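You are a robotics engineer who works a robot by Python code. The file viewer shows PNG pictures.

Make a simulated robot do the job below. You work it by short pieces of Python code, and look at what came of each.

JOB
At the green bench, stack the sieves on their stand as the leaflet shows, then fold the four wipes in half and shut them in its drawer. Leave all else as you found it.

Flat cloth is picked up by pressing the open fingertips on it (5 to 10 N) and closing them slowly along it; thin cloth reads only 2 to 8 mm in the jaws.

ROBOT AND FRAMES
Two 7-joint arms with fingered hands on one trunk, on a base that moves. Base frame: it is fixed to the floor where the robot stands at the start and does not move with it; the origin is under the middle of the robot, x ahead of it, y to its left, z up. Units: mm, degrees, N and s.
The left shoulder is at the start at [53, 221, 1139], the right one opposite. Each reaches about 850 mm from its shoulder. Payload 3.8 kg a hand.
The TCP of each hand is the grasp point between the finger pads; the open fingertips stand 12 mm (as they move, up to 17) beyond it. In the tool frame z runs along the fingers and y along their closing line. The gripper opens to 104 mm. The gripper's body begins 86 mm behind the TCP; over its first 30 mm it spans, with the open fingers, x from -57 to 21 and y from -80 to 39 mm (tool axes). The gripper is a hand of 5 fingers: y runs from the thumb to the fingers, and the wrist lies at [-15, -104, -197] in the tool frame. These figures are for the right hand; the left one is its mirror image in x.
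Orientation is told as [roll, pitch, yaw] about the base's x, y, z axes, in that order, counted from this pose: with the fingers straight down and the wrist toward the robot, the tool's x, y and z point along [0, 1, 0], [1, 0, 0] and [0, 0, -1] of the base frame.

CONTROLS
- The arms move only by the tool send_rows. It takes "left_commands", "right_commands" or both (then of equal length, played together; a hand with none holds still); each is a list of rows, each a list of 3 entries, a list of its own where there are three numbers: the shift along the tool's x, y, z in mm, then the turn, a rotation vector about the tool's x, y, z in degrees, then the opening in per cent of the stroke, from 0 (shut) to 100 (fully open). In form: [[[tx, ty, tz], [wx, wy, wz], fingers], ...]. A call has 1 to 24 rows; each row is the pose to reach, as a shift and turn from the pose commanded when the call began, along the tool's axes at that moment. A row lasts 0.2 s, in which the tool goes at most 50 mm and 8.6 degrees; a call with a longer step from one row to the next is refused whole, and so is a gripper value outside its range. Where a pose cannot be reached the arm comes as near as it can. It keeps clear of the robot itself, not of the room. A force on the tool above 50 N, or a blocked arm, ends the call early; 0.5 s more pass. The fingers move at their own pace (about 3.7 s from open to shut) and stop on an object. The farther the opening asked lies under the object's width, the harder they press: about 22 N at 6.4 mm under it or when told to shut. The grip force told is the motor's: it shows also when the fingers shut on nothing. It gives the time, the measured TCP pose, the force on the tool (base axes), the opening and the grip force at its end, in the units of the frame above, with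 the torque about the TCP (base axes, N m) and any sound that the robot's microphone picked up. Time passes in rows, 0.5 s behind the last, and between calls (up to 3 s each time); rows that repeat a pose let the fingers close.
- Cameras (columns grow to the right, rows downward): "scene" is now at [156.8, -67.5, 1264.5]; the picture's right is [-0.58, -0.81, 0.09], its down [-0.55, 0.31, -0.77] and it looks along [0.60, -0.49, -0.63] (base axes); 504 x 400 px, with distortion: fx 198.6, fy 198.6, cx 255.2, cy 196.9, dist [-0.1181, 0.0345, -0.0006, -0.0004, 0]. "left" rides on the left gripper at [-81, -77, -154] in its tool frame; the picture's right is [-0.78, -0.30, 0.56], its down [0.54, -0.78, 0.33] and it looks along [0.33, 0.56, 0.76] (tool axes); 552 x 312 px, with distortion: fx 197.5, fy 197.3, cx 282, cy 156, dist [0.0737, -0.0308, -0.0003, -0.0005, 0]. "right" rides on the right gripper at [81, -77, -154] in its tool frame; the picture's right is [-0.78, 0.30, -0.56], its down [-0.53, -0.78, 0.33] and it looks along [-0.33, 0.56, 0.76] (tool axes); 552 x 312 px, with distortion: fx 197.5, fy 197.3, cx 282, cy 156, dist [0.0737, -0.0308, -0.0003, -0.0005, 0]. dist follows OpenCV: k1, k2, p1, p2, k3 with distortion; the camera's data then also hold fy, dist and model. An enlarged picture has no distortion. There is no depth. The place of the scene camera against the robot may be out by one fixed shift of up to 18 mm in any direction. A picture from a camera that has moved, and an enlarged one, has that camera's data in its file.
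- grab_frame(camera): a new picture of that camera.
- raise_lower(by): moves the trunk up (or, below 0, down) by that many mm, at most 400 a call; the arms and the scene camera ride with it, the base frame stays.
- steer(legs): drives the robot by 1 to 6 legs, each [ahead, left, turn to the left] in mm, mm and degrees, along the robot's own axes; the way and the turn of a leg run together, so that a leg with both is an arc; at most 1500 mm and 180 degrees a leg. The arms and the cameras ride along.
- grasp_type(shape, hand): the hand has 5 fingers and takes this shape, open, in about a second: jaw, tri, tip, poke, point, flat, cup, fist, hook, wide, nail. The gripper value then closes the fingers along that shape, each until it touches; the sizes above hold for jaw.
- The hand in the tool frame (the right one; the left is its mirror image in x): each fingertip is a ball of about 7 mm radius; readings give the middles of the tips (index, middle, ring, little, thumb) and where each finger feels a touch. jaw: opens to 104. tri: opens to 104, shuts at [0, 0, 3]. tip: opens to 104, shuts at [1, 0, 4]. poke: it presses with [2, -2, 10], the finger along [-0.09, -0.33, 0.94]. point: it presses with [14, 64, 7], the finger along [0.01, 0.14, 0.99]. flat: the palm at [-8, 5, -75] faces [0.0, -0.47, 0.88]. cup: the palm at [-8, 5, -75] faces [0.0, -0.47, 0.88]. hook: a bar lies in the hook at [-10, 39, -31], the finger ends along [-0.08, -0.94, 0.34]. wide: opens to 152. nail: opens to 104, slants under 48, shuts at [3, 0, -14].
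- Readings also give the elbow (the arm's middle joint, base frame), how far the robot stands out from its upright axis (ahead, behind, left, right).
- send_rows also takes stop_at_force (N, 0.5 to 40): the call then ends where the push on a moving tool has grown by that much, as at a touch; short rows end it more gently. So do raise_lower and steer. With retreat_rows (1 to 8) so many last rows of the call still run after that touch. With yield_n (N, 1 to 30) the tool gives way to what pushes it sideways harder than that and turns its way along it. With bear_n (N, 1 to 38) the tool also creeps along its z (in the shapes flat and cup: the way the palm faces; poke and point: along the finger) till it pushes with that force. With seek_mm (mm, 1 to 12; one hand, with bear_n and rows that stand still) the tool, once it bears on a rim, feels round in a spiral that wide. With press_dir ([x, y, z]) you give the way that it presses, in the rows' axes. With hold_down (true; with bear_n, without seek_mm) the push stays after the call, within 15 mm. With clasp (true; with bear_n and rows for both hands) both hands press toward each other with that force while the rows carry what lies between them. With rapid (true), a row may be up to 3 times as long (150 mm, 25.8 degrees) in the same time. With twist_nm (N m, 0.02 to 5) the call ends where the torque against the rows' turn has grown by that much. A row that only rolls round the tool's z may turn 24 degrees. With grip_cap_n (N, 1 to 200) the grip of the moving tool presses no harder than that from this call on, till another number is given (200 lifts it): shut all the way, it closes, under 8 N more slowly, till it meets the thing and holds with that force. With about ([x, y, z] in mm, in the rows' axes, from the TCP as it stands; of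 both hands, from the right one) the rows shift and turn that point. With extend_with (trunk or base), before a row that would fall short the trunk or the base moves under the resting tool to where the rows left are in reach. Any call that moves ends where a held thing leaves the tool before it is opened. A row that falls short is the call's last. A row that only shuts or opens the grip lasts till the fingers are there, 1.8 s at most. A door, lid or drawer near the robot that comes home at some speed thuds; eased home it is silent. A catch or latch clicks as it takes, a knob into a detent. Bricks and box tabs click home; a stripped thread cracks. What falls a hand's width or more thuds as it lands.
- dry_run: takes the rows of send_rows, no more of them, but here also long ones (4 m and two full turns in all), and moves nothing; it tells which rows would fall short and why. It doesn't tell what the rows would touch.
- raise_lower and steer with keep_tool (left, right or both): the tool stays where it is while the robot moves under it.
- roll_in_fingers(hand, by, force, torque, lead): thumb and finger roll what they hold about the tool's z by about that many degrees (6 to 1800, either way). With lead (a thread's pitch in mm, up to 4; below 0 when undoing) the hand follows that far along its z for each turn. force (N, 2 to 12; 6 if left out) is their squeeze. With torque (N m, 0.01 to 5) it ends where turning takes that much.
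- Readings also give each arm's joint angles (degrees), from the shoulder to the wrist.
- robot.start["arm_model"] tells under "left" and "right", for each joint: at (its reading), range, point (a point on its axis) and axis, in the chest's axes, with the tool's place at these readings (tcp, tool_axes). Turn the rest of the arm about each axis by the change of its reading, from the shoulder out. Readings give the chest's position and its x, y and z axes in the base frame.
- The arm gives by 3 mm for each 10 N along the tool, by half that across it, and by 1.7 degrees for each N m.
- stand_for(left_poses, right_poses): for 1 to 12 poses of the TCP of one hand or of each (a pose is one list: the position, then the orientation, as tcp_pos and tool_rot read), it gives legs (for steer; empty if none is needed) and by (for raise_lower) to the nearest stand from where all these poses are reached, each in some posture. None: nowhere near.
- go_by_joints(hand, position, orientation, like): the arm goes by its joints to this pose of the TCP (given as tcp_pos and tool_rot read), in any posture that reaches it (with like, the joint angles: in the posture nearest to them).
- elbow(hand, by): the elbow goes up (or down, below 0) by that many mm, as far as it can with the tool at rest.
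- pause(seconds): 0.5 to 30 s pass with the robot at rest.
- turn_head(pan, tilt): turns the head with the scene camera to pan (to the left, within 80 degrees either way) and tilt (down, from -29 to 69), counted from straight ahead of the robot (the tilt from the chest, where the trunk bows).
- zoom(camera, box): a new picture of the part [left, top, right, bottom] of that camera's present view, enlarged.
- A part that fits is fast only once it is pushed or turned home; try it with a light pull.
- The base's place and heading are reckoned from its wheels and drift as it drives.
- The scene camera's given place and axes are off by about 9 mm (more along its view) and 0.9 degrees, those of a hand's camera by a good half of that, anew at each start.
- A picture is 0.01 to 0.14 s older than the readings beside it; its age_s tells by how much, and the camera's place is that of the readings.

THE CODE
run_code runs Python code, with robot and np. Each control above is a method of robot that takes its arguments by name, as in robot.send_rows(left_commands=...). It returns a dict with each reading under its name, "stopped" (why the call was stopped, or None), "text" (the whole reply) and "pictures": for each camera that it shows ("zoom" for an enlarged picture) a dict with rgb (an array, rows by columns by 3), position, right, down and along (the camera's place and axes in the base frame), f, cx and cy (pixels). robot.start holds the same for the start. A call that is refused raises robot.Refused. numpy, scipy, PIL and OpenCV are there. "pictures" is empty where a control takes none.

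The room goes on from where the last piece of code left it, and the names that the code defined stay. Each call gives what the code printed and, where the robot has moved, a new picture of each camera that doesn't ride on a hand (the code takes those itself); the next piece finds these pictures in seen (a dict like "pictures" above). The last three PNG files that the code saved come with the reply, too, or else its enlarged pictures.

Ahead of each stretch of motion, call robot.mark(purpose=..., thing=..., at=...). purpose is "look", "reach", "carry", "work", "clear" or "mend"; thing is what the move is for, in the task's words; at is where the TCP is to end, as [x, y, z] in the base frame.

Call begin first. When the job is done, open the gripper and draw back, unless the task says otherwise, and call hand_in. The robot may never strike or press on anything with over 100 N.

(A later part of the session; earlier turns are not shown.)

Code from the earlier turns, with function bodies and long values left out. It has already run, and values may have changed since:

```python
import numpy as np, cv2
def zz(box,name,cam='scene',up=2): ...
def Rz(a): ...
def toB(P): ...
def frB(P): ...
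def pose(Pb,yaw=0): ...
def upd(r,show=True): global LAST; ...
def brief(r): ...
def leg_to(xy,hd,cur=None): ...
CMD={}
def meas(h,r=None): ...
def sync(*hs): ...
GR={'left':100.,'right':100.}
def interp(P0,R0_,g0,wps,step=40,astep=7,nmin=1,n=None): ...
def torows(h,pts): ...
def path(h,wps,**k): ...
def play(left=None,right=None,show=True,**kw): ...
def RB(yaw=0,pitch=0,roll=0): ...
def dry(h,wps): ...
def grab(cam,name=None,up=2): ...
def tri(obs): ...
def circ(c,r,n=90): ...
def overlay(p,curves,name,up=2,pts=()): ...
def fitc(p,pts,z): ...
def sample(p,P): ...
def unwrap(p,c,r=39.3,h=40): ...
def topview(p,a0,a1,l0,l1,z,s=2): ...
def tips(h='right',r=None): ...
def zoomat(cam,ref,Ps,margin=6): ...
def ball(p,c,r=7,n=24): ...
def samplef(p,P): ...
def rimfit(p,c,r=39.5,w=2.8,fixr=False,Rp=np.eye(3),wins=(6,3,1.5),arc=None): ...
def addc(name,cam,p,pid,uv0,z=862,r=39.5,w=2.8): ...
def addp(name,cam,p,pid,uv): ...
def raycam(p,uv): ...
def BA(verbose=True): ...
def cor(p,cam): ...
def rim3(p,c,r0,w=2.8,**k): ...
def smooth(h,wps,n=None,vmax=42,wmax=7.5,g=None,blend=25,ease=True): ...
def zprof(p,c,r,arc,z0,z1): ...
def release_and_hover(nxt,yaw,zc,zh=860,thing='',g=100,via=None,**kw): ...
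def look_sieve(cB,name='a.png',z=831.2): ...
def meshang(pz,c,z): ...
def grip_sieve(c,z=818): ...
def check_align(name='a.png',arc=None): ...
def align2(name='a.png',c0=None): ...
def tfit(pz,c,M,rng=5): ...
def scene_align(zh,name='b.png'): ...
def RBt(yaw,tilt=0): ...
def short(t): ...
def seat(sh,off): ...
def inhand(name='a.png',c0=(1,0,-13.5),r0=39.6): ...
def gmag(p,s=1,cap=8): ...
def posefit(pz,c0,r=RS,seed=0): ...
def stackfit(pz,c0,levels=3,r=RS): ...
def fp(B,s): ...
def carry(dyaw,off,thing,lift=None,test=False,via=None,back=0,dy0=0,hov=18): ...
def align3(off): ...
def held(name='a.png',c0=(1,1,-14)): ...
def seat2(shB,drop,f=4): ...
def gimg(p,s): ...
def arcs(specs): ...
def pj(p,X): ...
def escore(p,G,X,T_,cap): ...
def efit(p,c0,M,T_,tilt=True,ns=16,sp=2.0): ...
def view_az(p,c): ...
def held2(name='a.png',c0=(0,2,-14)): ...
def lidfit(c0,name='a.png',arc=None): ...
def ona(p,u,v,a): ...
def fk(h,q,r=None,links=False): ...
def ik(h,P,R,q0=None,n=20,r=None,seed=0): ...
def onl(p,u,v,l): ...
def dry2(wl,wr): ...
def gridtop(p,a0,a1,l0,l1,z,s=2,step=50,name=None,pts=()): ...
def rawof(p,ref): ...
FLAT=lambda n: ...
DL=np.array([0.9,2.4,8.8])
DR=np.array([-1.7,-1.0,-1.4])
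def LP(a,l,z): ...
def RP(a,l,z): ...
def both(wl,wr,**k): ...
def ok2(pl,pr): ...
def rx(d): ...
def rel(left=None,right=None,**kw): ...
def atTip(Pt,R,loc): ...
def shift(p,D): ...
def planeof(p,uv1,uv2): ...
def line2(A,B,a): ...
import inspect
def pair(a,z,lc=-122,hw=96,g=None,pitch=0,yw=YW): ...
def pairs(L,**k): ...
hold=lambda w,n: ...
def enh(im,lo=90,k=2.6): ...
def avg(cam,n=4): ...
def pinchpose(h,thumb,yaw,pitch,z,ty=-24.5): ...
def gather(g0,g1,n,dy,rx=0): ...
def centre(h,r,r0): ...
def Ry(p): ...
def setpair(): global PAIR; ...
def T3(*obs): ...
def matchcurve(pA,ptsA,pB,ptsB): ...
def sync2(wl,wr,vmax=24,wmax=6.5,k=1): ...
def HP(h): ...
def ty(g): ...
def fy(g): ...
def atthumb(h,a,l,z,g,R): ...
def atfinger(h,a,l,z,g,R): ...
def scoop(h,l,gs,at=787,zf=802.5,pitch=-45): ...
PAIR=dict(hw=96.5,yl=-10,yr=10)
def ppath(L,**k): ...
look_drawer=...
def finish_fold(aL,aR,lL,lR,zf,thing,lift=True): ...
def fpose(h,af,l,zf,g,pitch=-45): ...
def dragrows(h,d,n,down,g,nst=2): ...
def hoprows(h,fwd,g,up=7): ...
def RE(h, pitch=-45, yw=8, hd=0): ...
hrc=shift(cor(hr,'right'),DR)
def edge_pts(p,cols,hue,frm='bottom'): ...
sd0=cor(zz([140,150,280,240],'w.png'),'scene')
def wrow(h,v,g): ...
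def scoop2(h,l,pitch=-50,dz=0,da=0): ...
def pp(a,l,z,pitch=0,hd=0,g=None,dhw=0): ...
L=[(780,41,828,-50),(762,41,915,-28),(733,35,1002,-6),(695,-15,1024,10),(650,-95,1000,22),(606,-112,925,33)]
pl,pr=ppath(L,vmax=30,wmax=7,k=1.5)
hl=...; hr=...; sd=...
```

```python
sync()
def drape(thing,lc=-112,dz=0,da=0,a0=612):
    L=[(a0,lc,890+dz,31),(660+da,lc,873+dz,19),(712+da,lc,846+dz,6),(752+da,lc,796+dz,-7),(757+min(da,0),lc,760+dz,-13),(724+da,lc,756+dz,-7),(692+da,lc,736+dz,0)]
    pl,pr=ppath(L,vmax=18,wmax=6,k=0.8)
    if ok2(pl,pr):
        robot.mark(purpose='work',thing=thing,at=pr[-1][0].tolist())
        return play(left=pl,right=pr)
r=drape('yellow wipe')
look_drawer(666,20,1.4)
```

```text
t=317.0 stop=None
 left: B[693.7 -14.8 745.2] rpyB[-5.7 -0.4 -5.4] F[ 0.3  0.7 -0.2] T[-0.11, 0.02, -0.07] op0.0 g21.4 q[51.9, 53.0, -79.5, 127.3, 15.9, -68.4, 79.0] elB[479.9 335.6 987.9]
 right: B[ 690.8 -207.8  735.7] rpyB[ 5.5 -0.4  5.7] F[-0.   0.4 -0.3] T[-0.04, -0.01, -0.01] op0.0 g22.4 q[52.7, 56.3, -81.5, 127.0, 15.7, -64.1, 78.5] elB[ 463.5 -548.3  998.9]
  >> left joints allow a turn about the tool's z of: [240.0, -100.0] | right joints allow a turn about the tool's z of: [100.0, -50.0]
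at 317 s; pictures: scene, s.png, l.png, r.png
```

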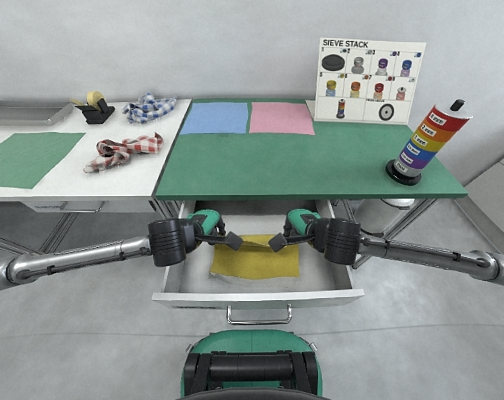

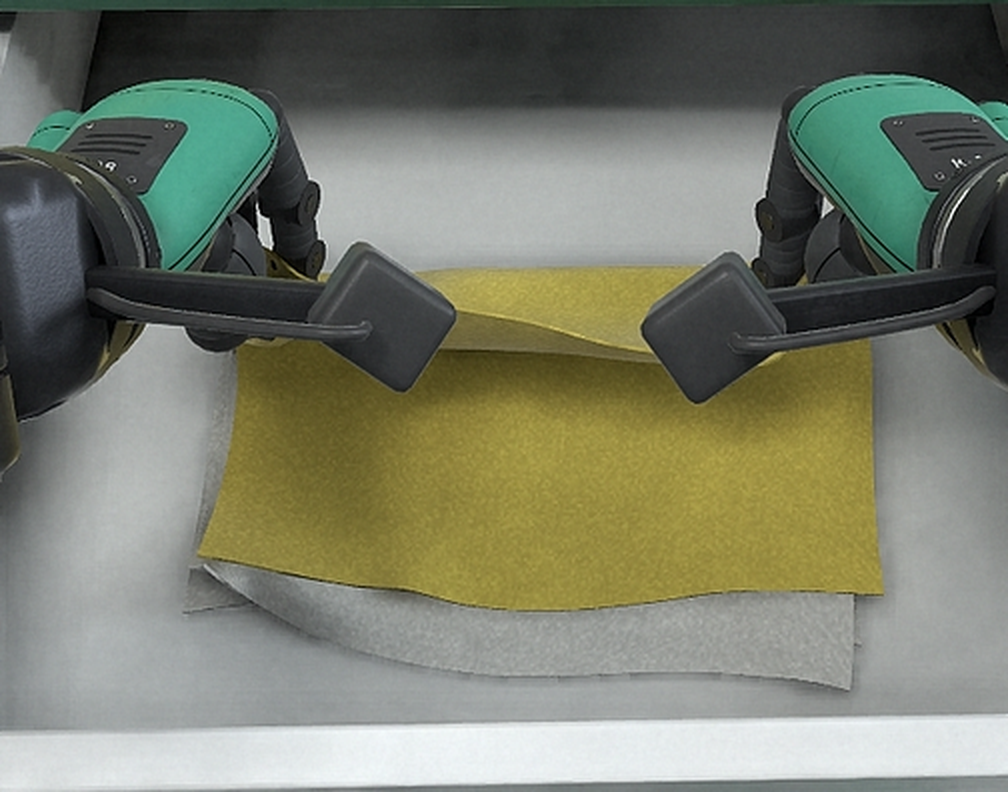

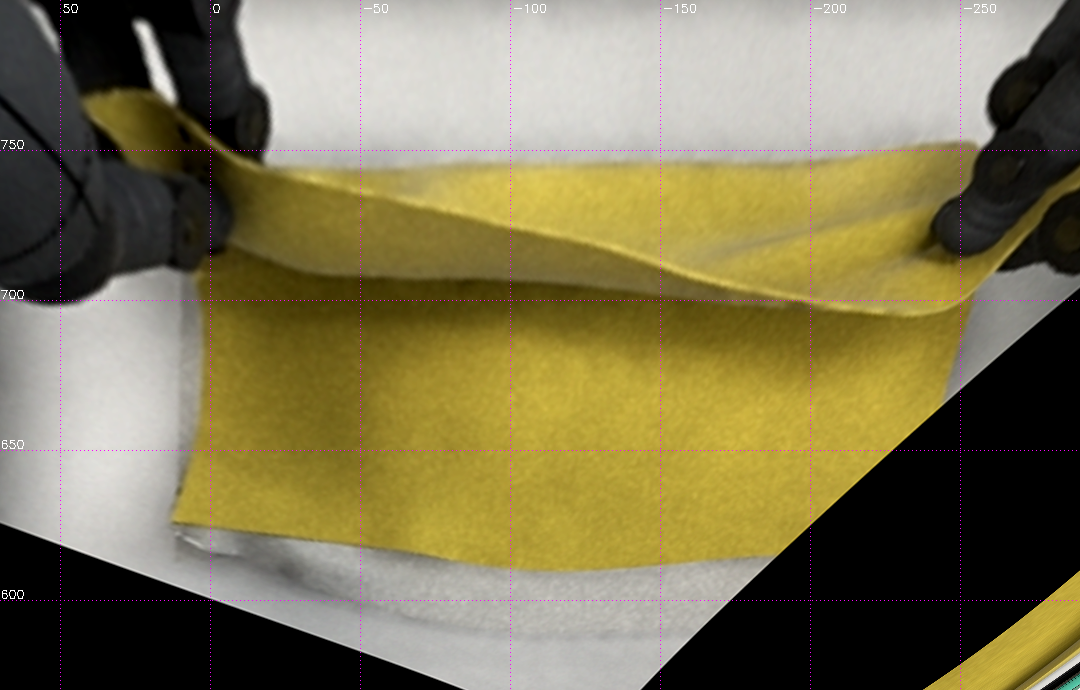

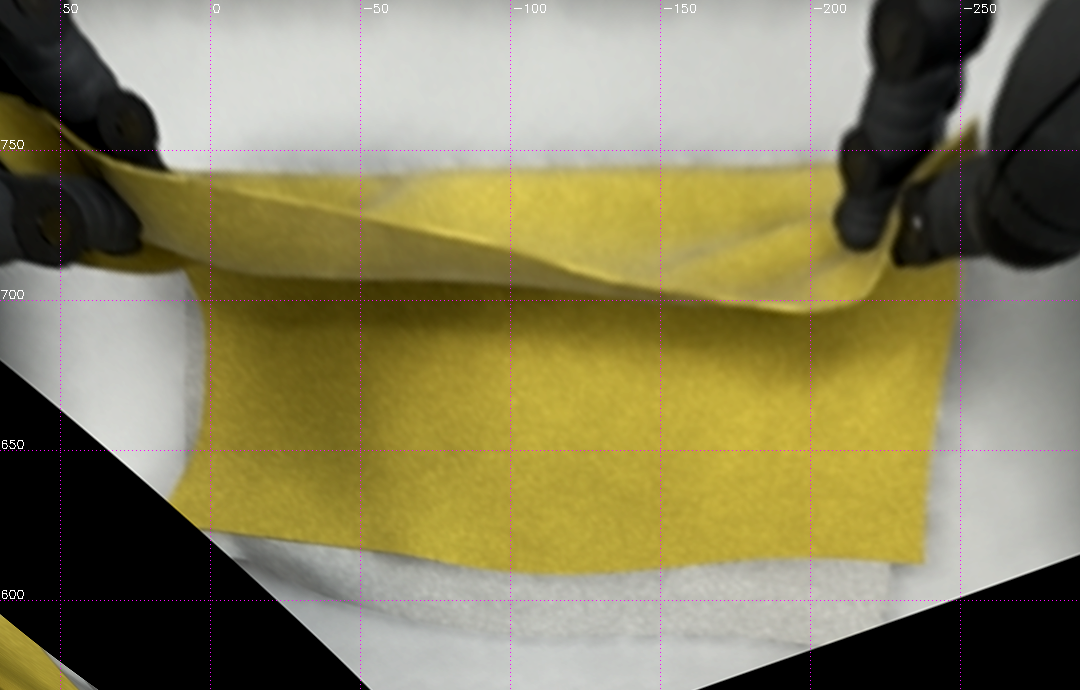

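```python
def finish_fold(aL,aR,lL,lR,zf,thing,pitch=-7):
    RL_=RE('left',pitch); RR_=RE('right',pitch)
    wl=[(LP(aL+10,lL,zf+42),RL_,0),(LP(aL,lL,zf+18),RL_,0)]; wr=[(RP(aR+10,lR,zf+42),RR_,0),(RP(aR,lR,zf+18),RR_,0)]
    pl,pr=sync2(wl,wr,vmax=16,k=0.8)
    pl+=[pl[-1],(wl[-1][0],RL_,40)]; pr+=[pr[-1],(wr[-1][0],RR_,40)]
    for dz,da in ((8,0),(26,3),(50,10),(66,16)):
        pl.append((wl[-1][0]+frB([da,0,dz]),RL_,40)); pr.append((wr[-1][0]+frB([da,0,dz]),RR_,40))
    if ok2(pl,pr):
        robot.mark(purpose='work',thing=thing,at=wr[-1][0].tolist())
        k=len(pl)-5
        r=play(left=pl[:k],right=pr[:k])
        robot.mark(purpose='clear',thing=thing,at=pr[-1][0].tolist())
        r=play(left=pl[k:],right=pr[k:]); return r
r=finish_fold(665,657,-18,-208,668,'yellow wipe')
look_drawer(669,20,1.4)
```

```text
t=318.8 stop=None
 left: B[667.2 -15.2 694.6] rpyB[-5.  -7.5 -5.6] F[ 0.3  0.8 -0.4] T[-0.09, 0.0, -0.1] op0.0 g22.4 q[42.2, 52.5, -84.2, 125.4, -6.7, -64.9, 87.9] elB[452.8 334.2 963.1]
 right: B[ 655.4 -209.5  684.9] rpyB[ 4.6 -7.1  5.9] F[0. 0. 0.] T[0.03, 0.02, 0.03] op0.0 g21.7 q[43.5, 56.5, -87.6, 126.0, -8.1, -61.3, 89.6] elB[ 437.6 -549.3  977. ]
  >> left joints allow a turn about the tool's z of: [80.0, -100.0] | right joints allow a turn about the tool's z of: [80.0, -70.0]
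t=321.1 stop=None
 left: B[682.4 -15.4 761. ] rpyB[-5.1 -7.4 -5.5] F[-0.3  1.1 -0.5] T[-0.13, -0.09, -0.1] op42.7 g0.1 q[48.6, 55.0, -80.2, 133.0, 4.2, -70.5, 82.9] elB[466.  342.8 986.1]
 right: B[ 671.4 -210.   751.7] rpyB[ 4.7 -7.1  5.8] F[ 0.2  0.1 -0.2] T[0.0, 0.02, 0.0] op43.0 g0.0 q[48.8, 59.8, -82.4, 134.1, 3.2, -66.2, 83.5] elB[ 445.1 -559.5  999.9]
  >> left joints allow a turn about the tool's z of: [60.0, -60.0] | right joints allow a turn about the tool's z of: [60.0, -50.0]
at 321 s; pictures: scene, s.png, l.png, r.png
```

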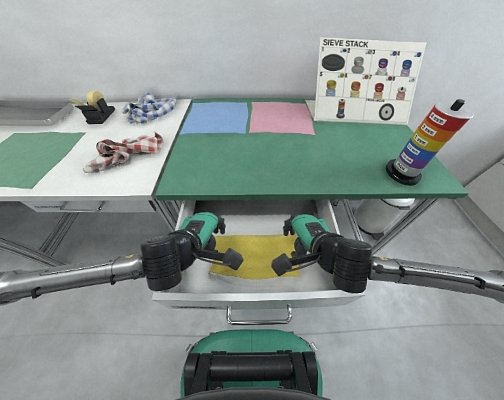

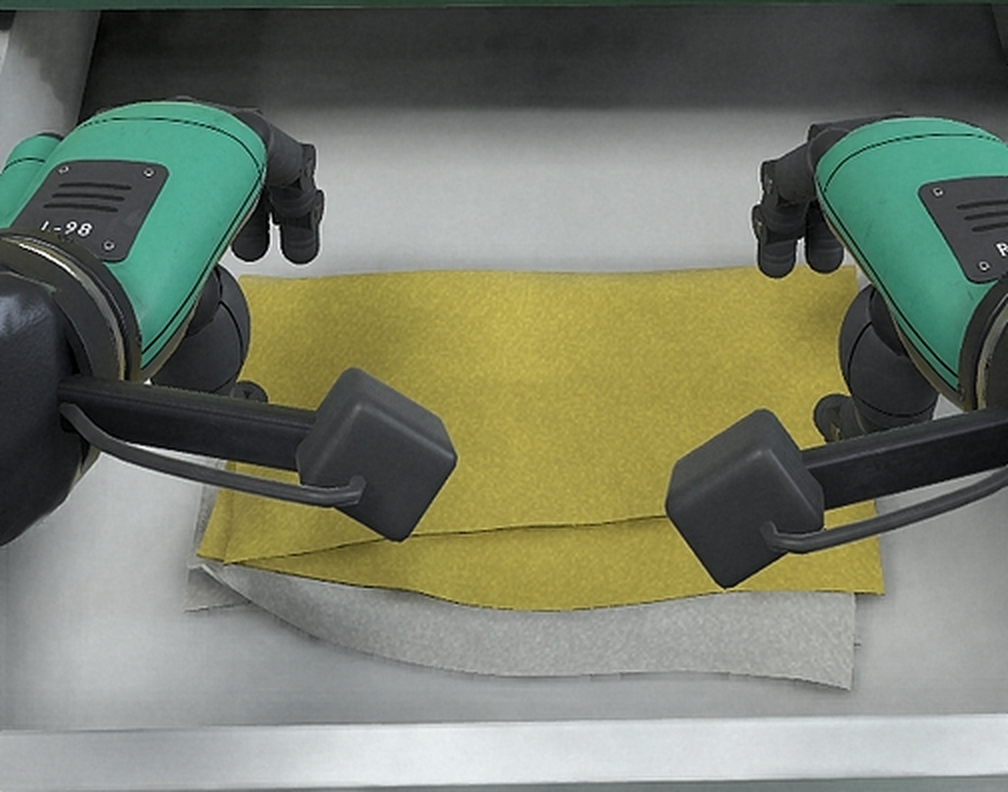

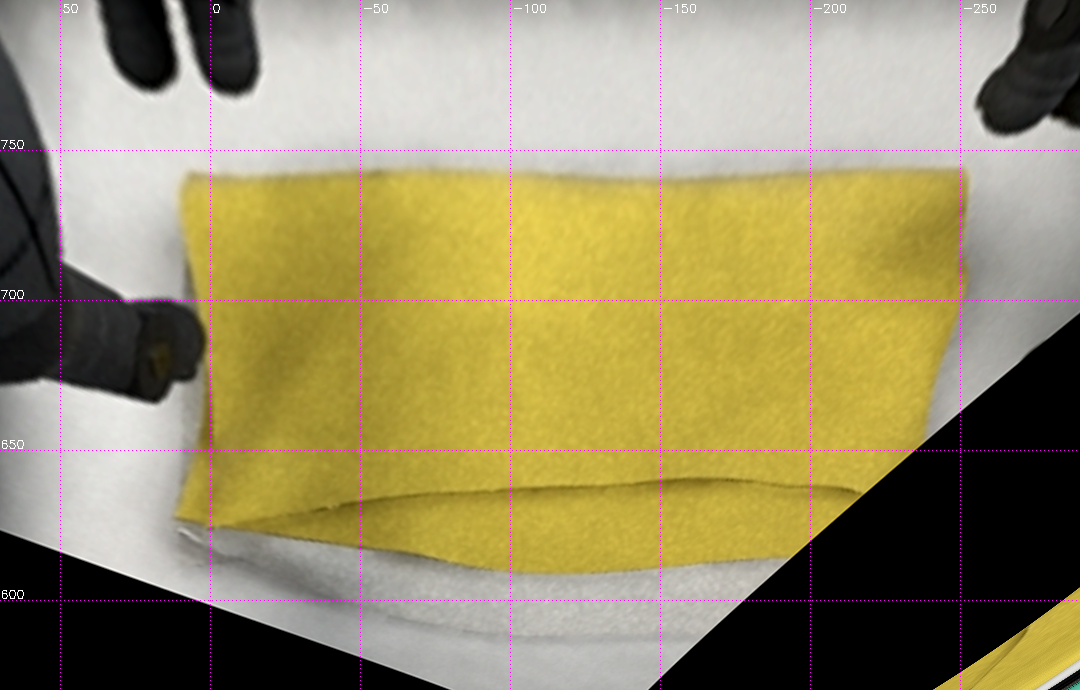

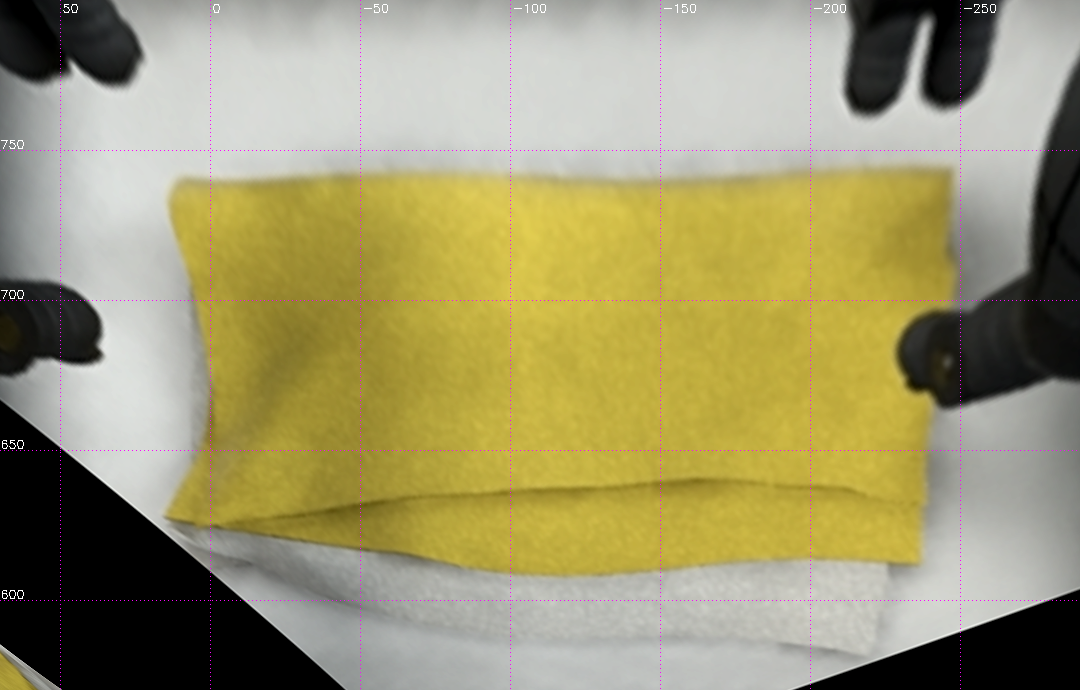

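```python
sync()
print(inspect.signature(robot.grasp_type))
wl=[(LP(700,0,840),RB(-5,-10),40),(LP(790,40,870),RB(0,-18),40)]
wr=[(RP(690,-215,840),RB(5,-10),40),(RP(790,-225,870),RB(0,-18),40)]
pl,pr=sync2(wl,wr,vmax=40)
print(dry2([(LP(1050,40,752),RB(0,-18),40)],[(RP(1050,-222,752),RB(0,-18),40)]))
print(dry2([(LP(735,40,752),RB(0,-18),40)],[(RP(735,-216,752),RB(0,-18),40)]))
if ok2(pl,pr):
    robot.mark(purpose='reach',thing='blue and pink wipes',at=wr[-1][0].tolist())
    r=play(left=pl,right=pr)
    try: r=upd(robot.grasp_type(shape='flat',hand='both'),False)
    except robot.Refused as e:
        print(e); r=upd(robot.grasp_type(shape='flat',hand='left'),False); r=upd(robot.grasp_type(shape='flat',hand='right'),False)
    print(r['left_fingertips'],r['right_fingertips'],r['left_opening'],r['right_opening'],r['time_s'])
    sw=zz([150,85,330,205],'w.png')
```

```text
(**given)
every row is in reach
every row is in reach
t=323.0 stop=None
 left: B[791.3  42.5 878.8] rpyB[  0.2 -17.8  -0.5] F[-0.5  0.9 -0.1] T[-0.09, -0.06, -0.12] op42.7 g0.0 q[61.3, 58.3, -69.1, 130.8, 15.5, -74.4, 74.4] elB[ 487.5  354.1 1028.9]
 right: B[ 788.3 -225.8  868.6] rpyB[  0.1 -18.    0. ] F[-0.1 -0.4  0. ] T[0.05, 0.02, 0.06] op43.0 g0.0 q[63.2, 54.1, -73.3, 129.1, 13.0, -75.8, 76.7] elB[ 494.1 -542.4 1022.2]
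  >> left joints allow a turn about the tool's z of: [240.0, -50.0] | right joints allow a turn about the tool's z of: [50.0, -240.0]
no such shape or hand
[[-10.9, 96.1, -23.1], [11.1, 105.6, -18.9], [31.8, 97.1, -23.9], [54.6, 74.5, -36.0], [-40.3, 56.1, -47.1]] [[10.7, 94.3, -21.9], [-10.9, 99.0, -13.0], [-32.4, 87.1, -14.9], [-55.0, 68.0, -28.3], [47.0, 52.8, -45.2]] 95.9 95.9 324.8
at 325 s; pictures: scene, w.png
```

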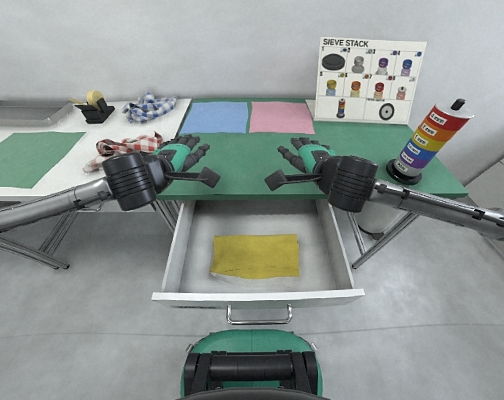

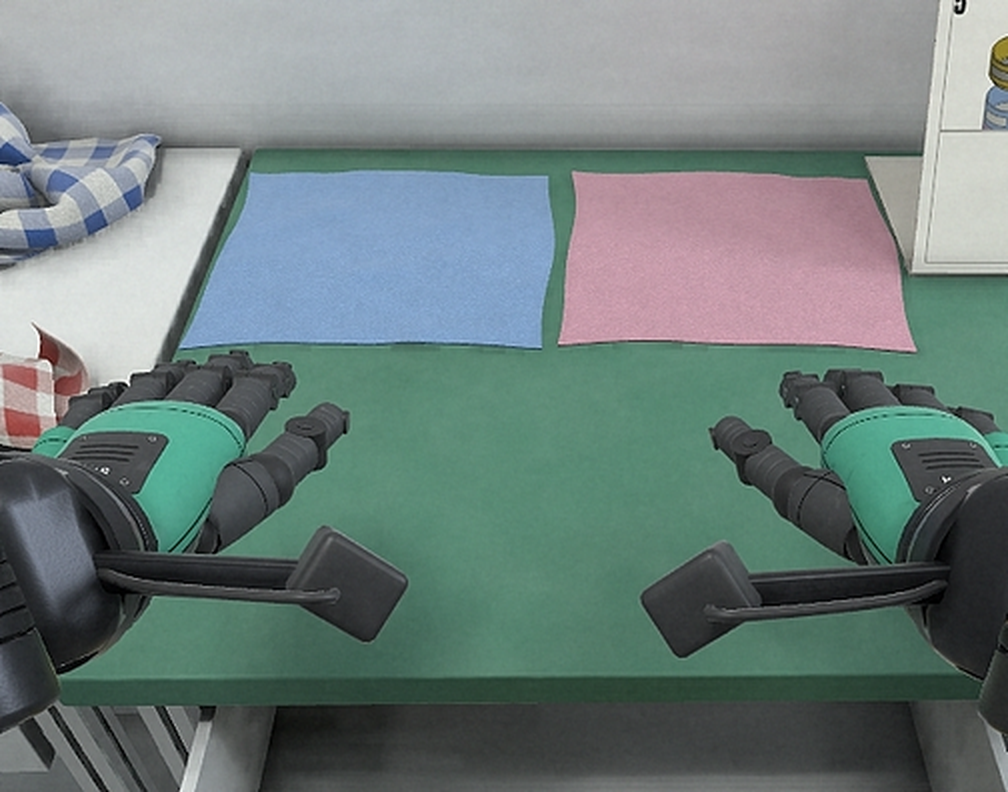

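```python
sync(); GR['left']=GR['right']=100
Rf=RB(0,-20)
wl=[(LP(1020,26,800),Rf,100),(LP(1054,25,768),Rf,100),(LP(1054,25,751),Rf,100)]
wr=[(RP(1020,-218,802),Rf,100),(RP(1055,-218,770),Rf,100),(RP(1055,-218,753),Rf,100)]
pl,pr=sync2(wl,wr,vmax=38,k=0.6)
print([(toB(p[0])-DL).round().tolist() for p in pl])
if ok2(pl,pr):
    r=play(left=pl,right=pr)
    print('tipsL',[(toB(t)-DL).round().tolist() for t in tips('left')]); print('tipsR',[(toB(t)-DR).round().tolist() for t in tips('right')])
    sw=zz([150,85,330,205],'w.png'); hl=grab('left','l.png')
```

```text
[[809.0, 39.0, 864.0], [842.0, 37.0, 854.0], [876.0, 35.0, 844.0], [909.0, 33.0, 834.0], [943.0, 31.0, 824.0], [976.0, 29.0, 813.0], [1010.0, 27.0, 803.0], [1037.0, 25.0, 784.0], [1053.0, 25.0, 763.0], [1054.0, 25.0, 751.0]]
t=327.3 stop=None
 left: B[1055.5   27.2  761. ] rpyB[ -0.4 -20.3  -0. ] F[-0.1  0.9 -0.1] T[-0.08, -0.02, -0.11] op95.9 g0.0 q[70.7, 15.3, -72.8, 43.9, 16.4, -31.6, 59.7] elB[597.3 169.2 999. ]
 right: B[1053.1 -219.9  752.1] rpyB[ -0.3 -19.9   0.1] F[0.2 0.2 0.1] T[-0.01, 0.04, -0.01] op95.9 g0.0 q[71.5, 11.2, -74.9, 39.1, 16.4, -30.3, 60.3] elB[ 596.1 -352.7 1001. ]
  >> left joints allow a turn about the tool's z of: [20.0, -40.0] | right joints allow a turn about the tool's z of: [30.0, -10.0]
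tipsL [[1137.0, 14.0, 807.0], [1147.0, 36.0, 806.0], [1137.0, 57.0, 808.0], [1112.0, 80.0, 811.0], [1091.0, -14.0, 816.0]]
tipsR [[1137.0, -207.0, 810.0], [1147.0, -230.0, 807.0], [1138.0, -251.0, 810.0], [1113.0, -273.0, 813.0], [1091.0, -179.0, 817.0]]
at 327 s; pictures: scene, w.png, l.png
```

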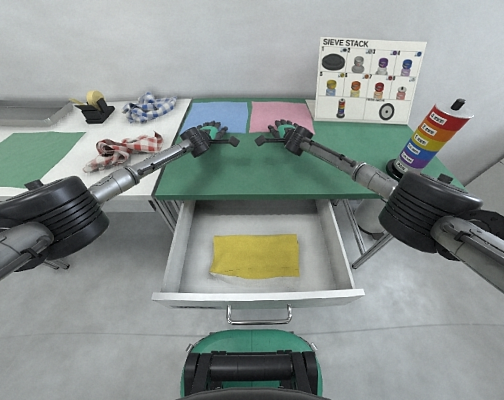

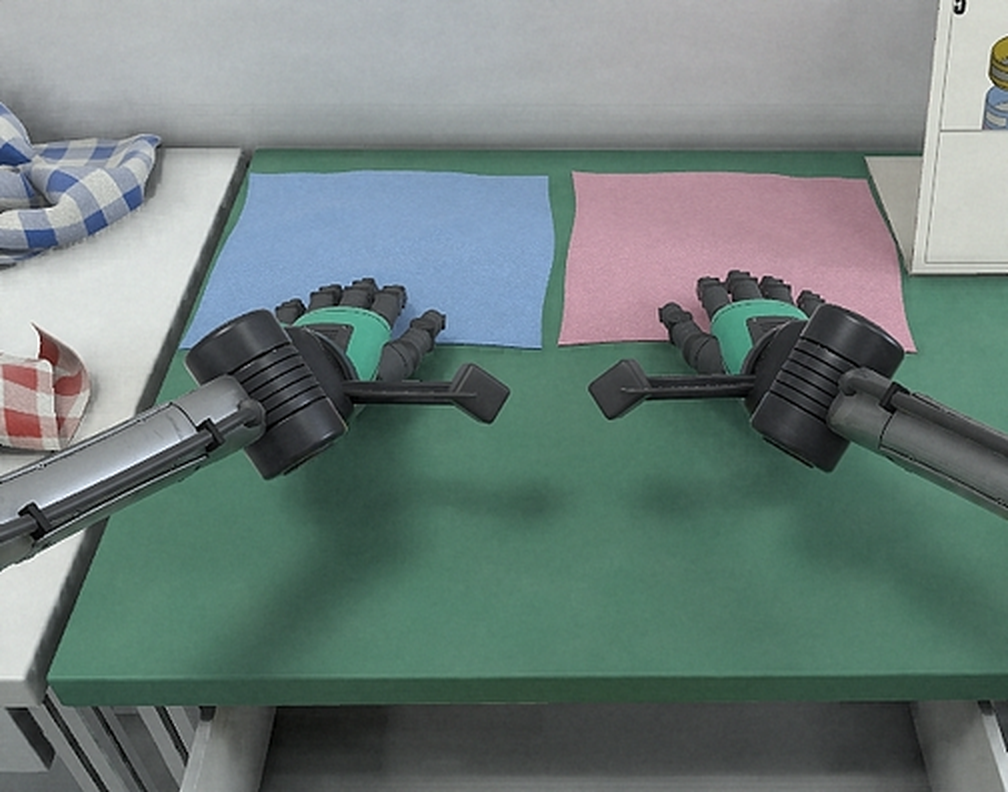

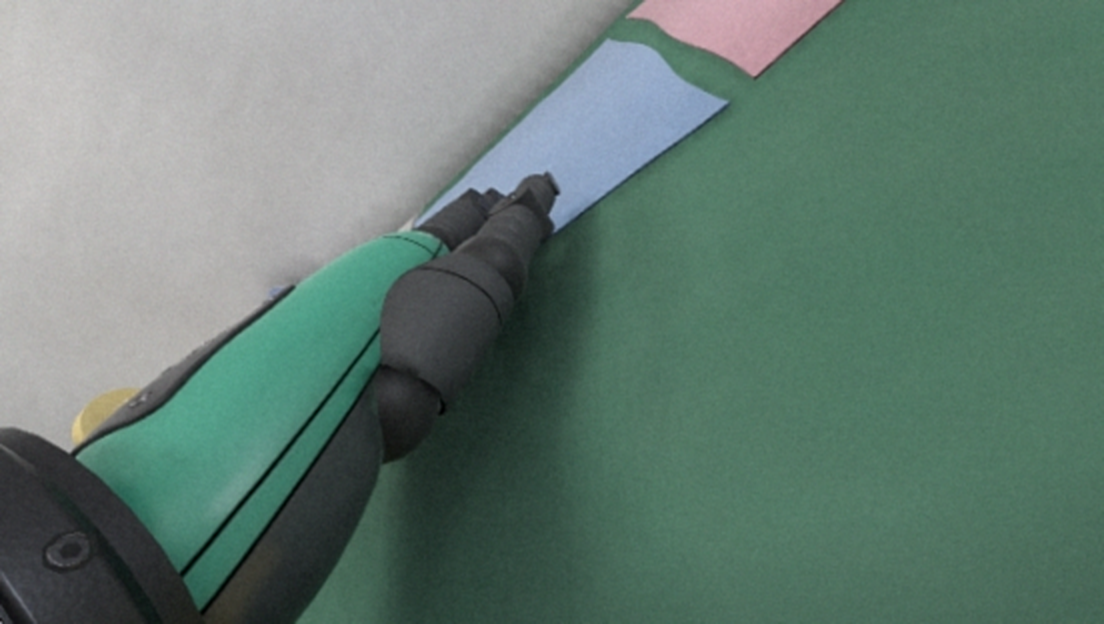

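```python
robot.mark(purpose='work',thing='blue and pink wipes',at=(CMD['right'][0]+frB([-315,4,-6])).tolist())
r=rel(dragrows('left',(-160,0),8,6,100,5),dragrows('right',(-160,3),8,5,100,5),bear_n=7,press_dir=[0,-0.342,0.94])
print('tipsL',[(toB(t)-DL).round().tolist() for t in tips('left')]); print('tipsR',[(toB(t)-DR).round().tolist() for t in tips('right')])
sw=zz([150,85,330,205],'w.png'); swc=cor(sw,'scene'); gridtop(swc,780,1380,-400,200,793,s=1.6,name='t.png')
```

```text
t=330.4 stop=None
 left: B[898.6  26.7 752.1] rpyB[ -0.1 -21.6   0.2] F[4.7 1.3 8.6] T[0.0, -0.55, -0.26] op0.0 g0.1 touch [[-11.9, 93.5, -18.4], None, None, None, None]
 right: B[ 897.6 -216.6  740.6] rpyB[ -0.2 -21.8   0.1] F[ 6.5 -0.1  9.4] T[-0.1, -0.51, 0.04] op95.9 g0.0 touch None
tipsL [[978.0, 13.0, 802.0], [989.0, 36.0, 803.0], [980.0, 58.0, 802.0], [954.0, 79.0, 804.0], [932.0, -15.0, 808.0]]
tipsR [[979.0, -203.0, 801.0], [991.0, -227.0, 800.0], [981.0, -249.0, 801.0], [956.0, -270.0, 803.0], [933.0, -175.0, 807.0]]
at 330 s; pictures: scene, w.png, t.png
```

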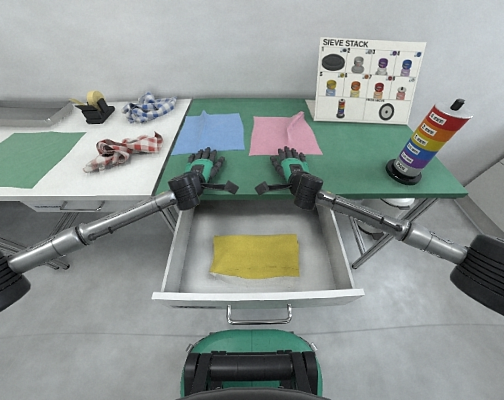

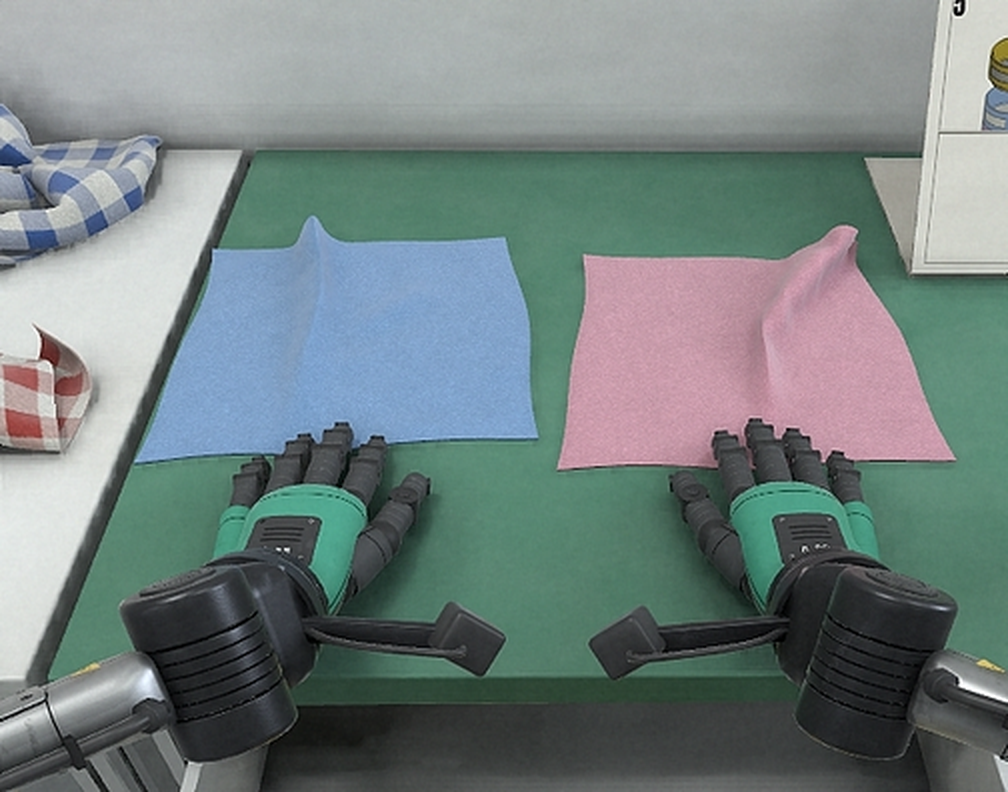

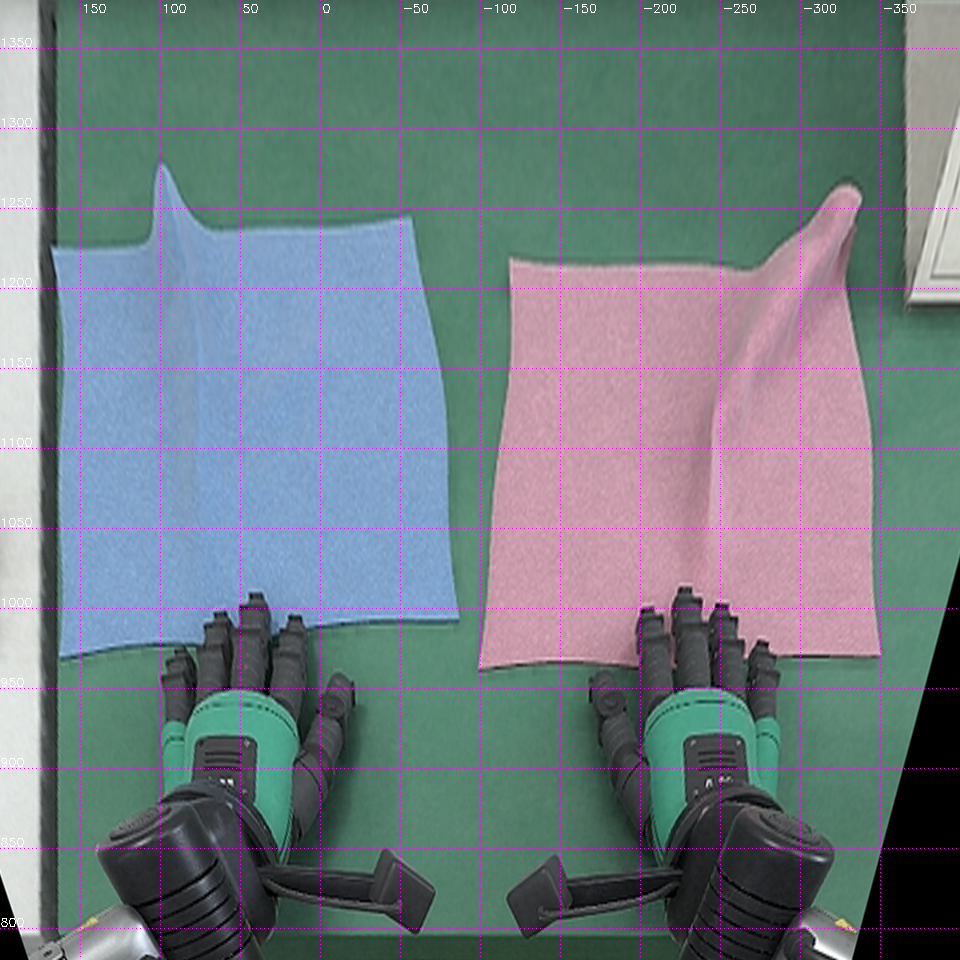

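```python
def lpose(h,af,l,zf,g=70,pitch=3,yw=10):
    R=RB(-yw if h=='left' else yw,pitch); return (HP(h)(af,l,zf)-R@np.array([0,fy(g),4.0]),R,g)
r=rel([wrow('left',v,100) for v in ([-1,0,14],[-1,0,36])],[wrow('right',v,100) for v in ([-1,0,14],[-1,0,36])])
TLp=lpose('left',1027,135,803); TRp=lpose('right',1044,-48,805)
wl=[(LP(930,70,825),RB(-4,-8),100),(TLp[0]+[0,0,45],TLp[1],100)]; wr=[(RP(925,-170,825),RB(4,-8),100),(TRp[0]+[0,0,45],TRp[1],100)]
pl,pr=sync2(wl,wr,vmax=40)
print(dry2([TLp],[TRp]))
if ok2(pl,pr):
    robot.mark(purpose='reach',thing='blue wipe',at=TRp[0].tolist())
    r=play(left=pl,right=pr)
    r=upd(robot.grasp_type(shape='tri',hand='left'),False); r=upd(robot.grasp_type(shape='tri',hand='right'),False)
    print(r['left_fingertips'],r['right_fingertips'],r['left_opening'],r['right_opening'],r['time_s'])
    sw=zz([150,85,330,205],'w.png'); swc=cor(sw,'scene'); gridtop(swc,780,1380,-400,200,793,s=1.6,name='t.png')
```

```text
t=331.9 stop=None
 left: B[894.4  26.8 781.4] rpyB[ -0.3 -20.2   0.4] F[ 0.2  1.  -0.2] T[-0.09, -0.01, -0.15] op0.0 g0.0 touch None
 right: B[ 892.9 -216.7  769.7] rpyB[ -0.2 -20.3  -0.1] F[ 0.   0.2 -0.2] T[-0.01, 0.01, -0.01] op0.0 g0.0 touch None
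right hand would fall short: row 1 (row 1: the arm is stretched; short by 9.0 mm and 1.0 degrees; the last pose is in reach with the trunk moved by -150.0 mm; with extend_with the robot looks for a place from which the rows are in reach)
t=334.1 stop=None
 left: B[986.1 144.1 863.1] rpyB[-0.2  3.  -9.9] F[-0.   1.  -0.1] T[-0.13, -0.01, -0.08] op0.0 g0.0 q[77.9, 35.9, -61.8, 61.7, 60.6, -61.3, 12.8] elB[ 579.9  268.8 1050.1]
 right: B[998.4 -57.7 853.3] rpyB[ 0.3  3.2 10.2] F[-0.2 -0.2  0. ] T[0.01, -0.03, 0.0] op0.0 g0.0 q[89.7, -17.9, -64.0, 9.3, 49.6, -53.0, 19.5] elB[ 603.8 -207.8 1097.1]
  >> left joints allow a turn about the tool's z of: [40.0, -80.0] | right joints allow a turn about the tool's z of: [0.0, -10.0]
[[-9.0, 58.7, 3.2], [9.3, 60.6, 4.5], [24.6, -7.7, -55.3], [35.9, -7.5, -61.0], [0.9, -59.9, 1.8]] [[8.0, 58.3, 2.9], [-9.0, 60.1, 4.1], [-25.3, -8.0, -49.3], [-38.1, -9.3, -54.8], [10.4, -53.4, 2.9]] 102.2 96.9 335.9
at 336 s; pictures: scene, w.png, t.png
```

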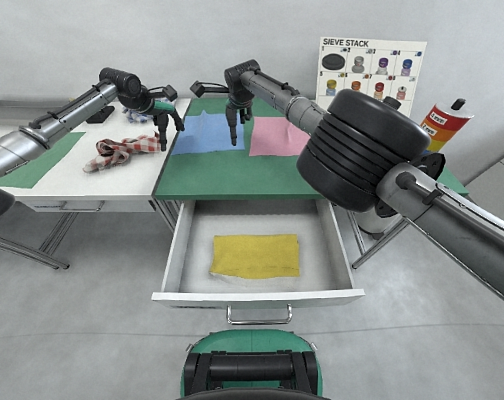

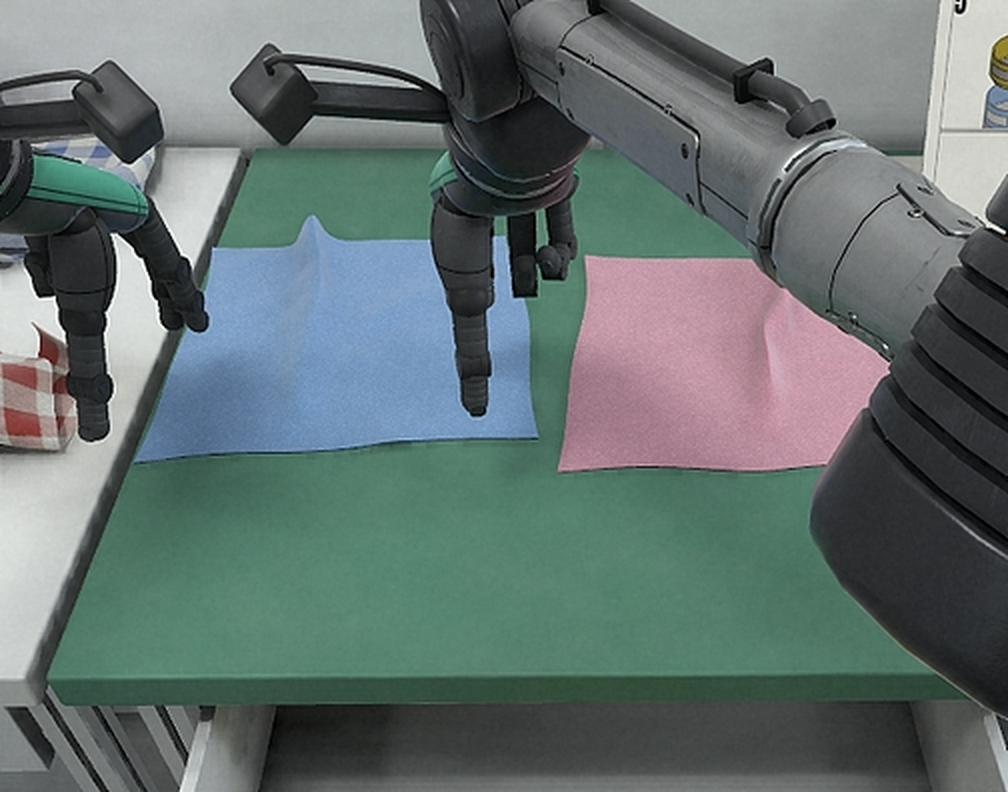

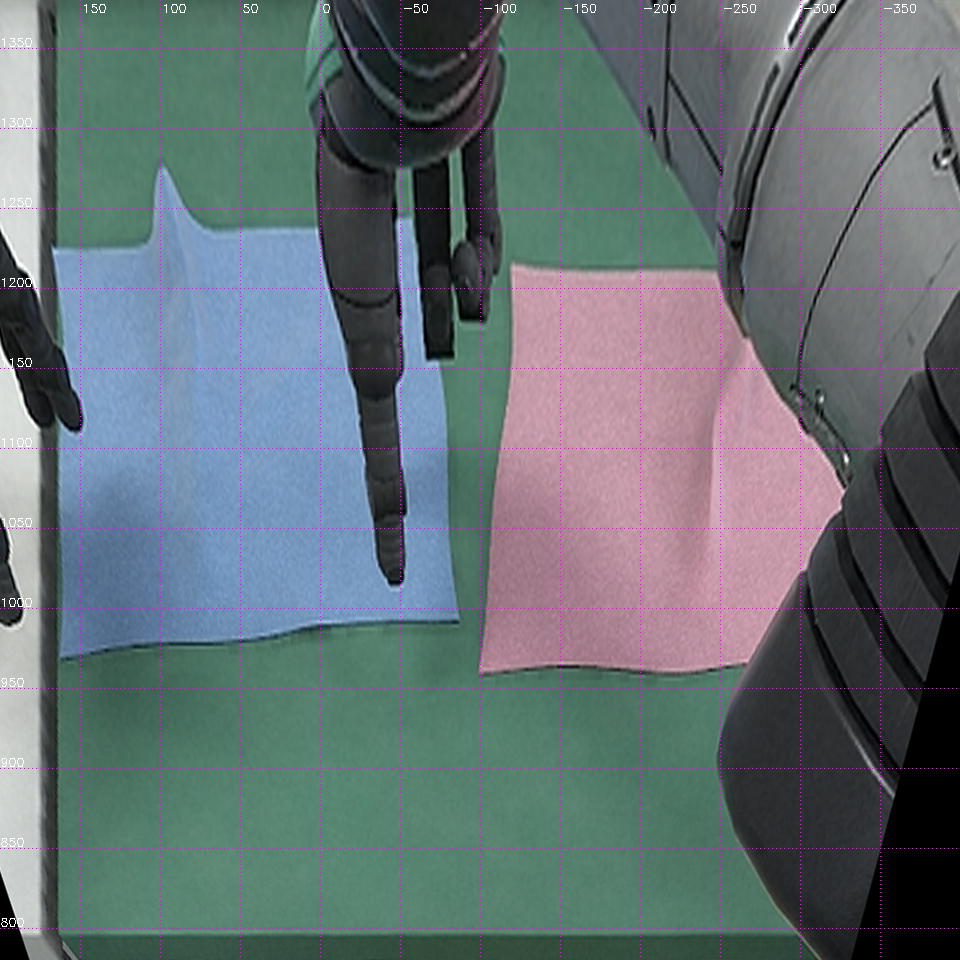

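```python
sync(); GR['left']=GR['right']=100
TLp=lpose('left',1027,135,804,100,2.5,10); TRp=lpose('right',1044,-48,806,100,2.5,17)
pl,pr=sync2([TLp],[TRp],vmax=22)
if ok2(pl,pr):
    r=play(left=pl,right=pr)
    print('tipsL',[(toB(t)-DL).round().tolist() for t in tips('left')]); print('tipsR',[(toB(t)-DR).round().tolist() for t in tips('right')])
    robot.mark(purpose='work',thing='blue wipe',at=(CMD['right'][0]+frB([-213,-4,-4])).tolist())
    r=rel(dragrows('left',(-140,2),9,4,100,4),dragrows('right',(-160,-5),9,4,100,4),bear_n=8)
    print('tipsL',[(toB(t)-DL).round().tolist() for t in tips('left')]); print('tipsR',[(toB(t)-DR).round().tolist() for t in tips('right')])
    sw=zz([140,95,320,215],'w.png'); swc=cor(sw,'scene'); gridtop(swc,760,1300,-400,200,793,s=1.6,name='t.png'); hl=grab('left','l.png')
```

```text
t=337.4 stop=None
 left: B[970.1 148.3 820.1] rpyB[  0.5   2.5 -10. ] F[-0.2  0.8  0.1] T[-0.1, -0.01, -0.06] op102.2 g0.1 q[72.6, 38.6, -62.9, 66.0, 58.2, -56.7, 15.6] elB[ 565.4  280.7 1033. ]
 right: B[984.8 -66.2 811.5] rpyB[-0.4  2.4 17. ] F[0.1 0.  0.3] T[-0.0, 0.04, 0.01] op99.0 g0.2 q[84.1, -4.5, -79.2, 31.6, 58.4, -51.0, 23.5] elB[ 615.3 -271.5 1060.1]
  >> left joints allow a turn about the tool's z of: [40.0, -90.0] | right joints allow a turn about the tool's z of: [20.0, -10.0]
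tipsL [[1025.0, 127.0, 805.0], [1030.0, 145.0, 804.0], [968.0, 171.0, 867.0], [971.0, 182.0, 873.0], [910.0, 157.0, 812.0]]
tipsR [[1038.0, -41.0, 807.0], [1045.0, -57.0, 806.0], [989.0, -90.0, 868.0], [991.0, -102.0, 876.0], [929.0, -83.0, 814.0]]
t=340.5 stop=None
 left: B[833.  151.1 816.7] rpyB[  0.5   1.  -10.4] F[ 5.1 -0.3  7.9] T[-0.09, -0.55, -0.08] op102.2 g0.0 touch None
 right: B[829.  -70.6 806. ] rpyB[-0.3  0.5 16.9] F[6.1 1.  8.8] T[0.1, -0.58, 0.03] op99.8 g0.0 touch None
tipsL [[888.0, 129.0, 804.0], [892.0, 146.0, 803.0], [830.0, 174.0, 864.0], [832.0, 185.0, 869.0], [773.0, 160.0, 807.0]]
tipsR [[884.0, -46.0, 804.0], [892.0, -60.0, 803.0], [832.0, -95.0, 862.0], [833.0, -107.0, 870.0], [774.0, -87.0, 806.0]]
at 340 s; pictures: scene, w.png, t.png, l.png
```

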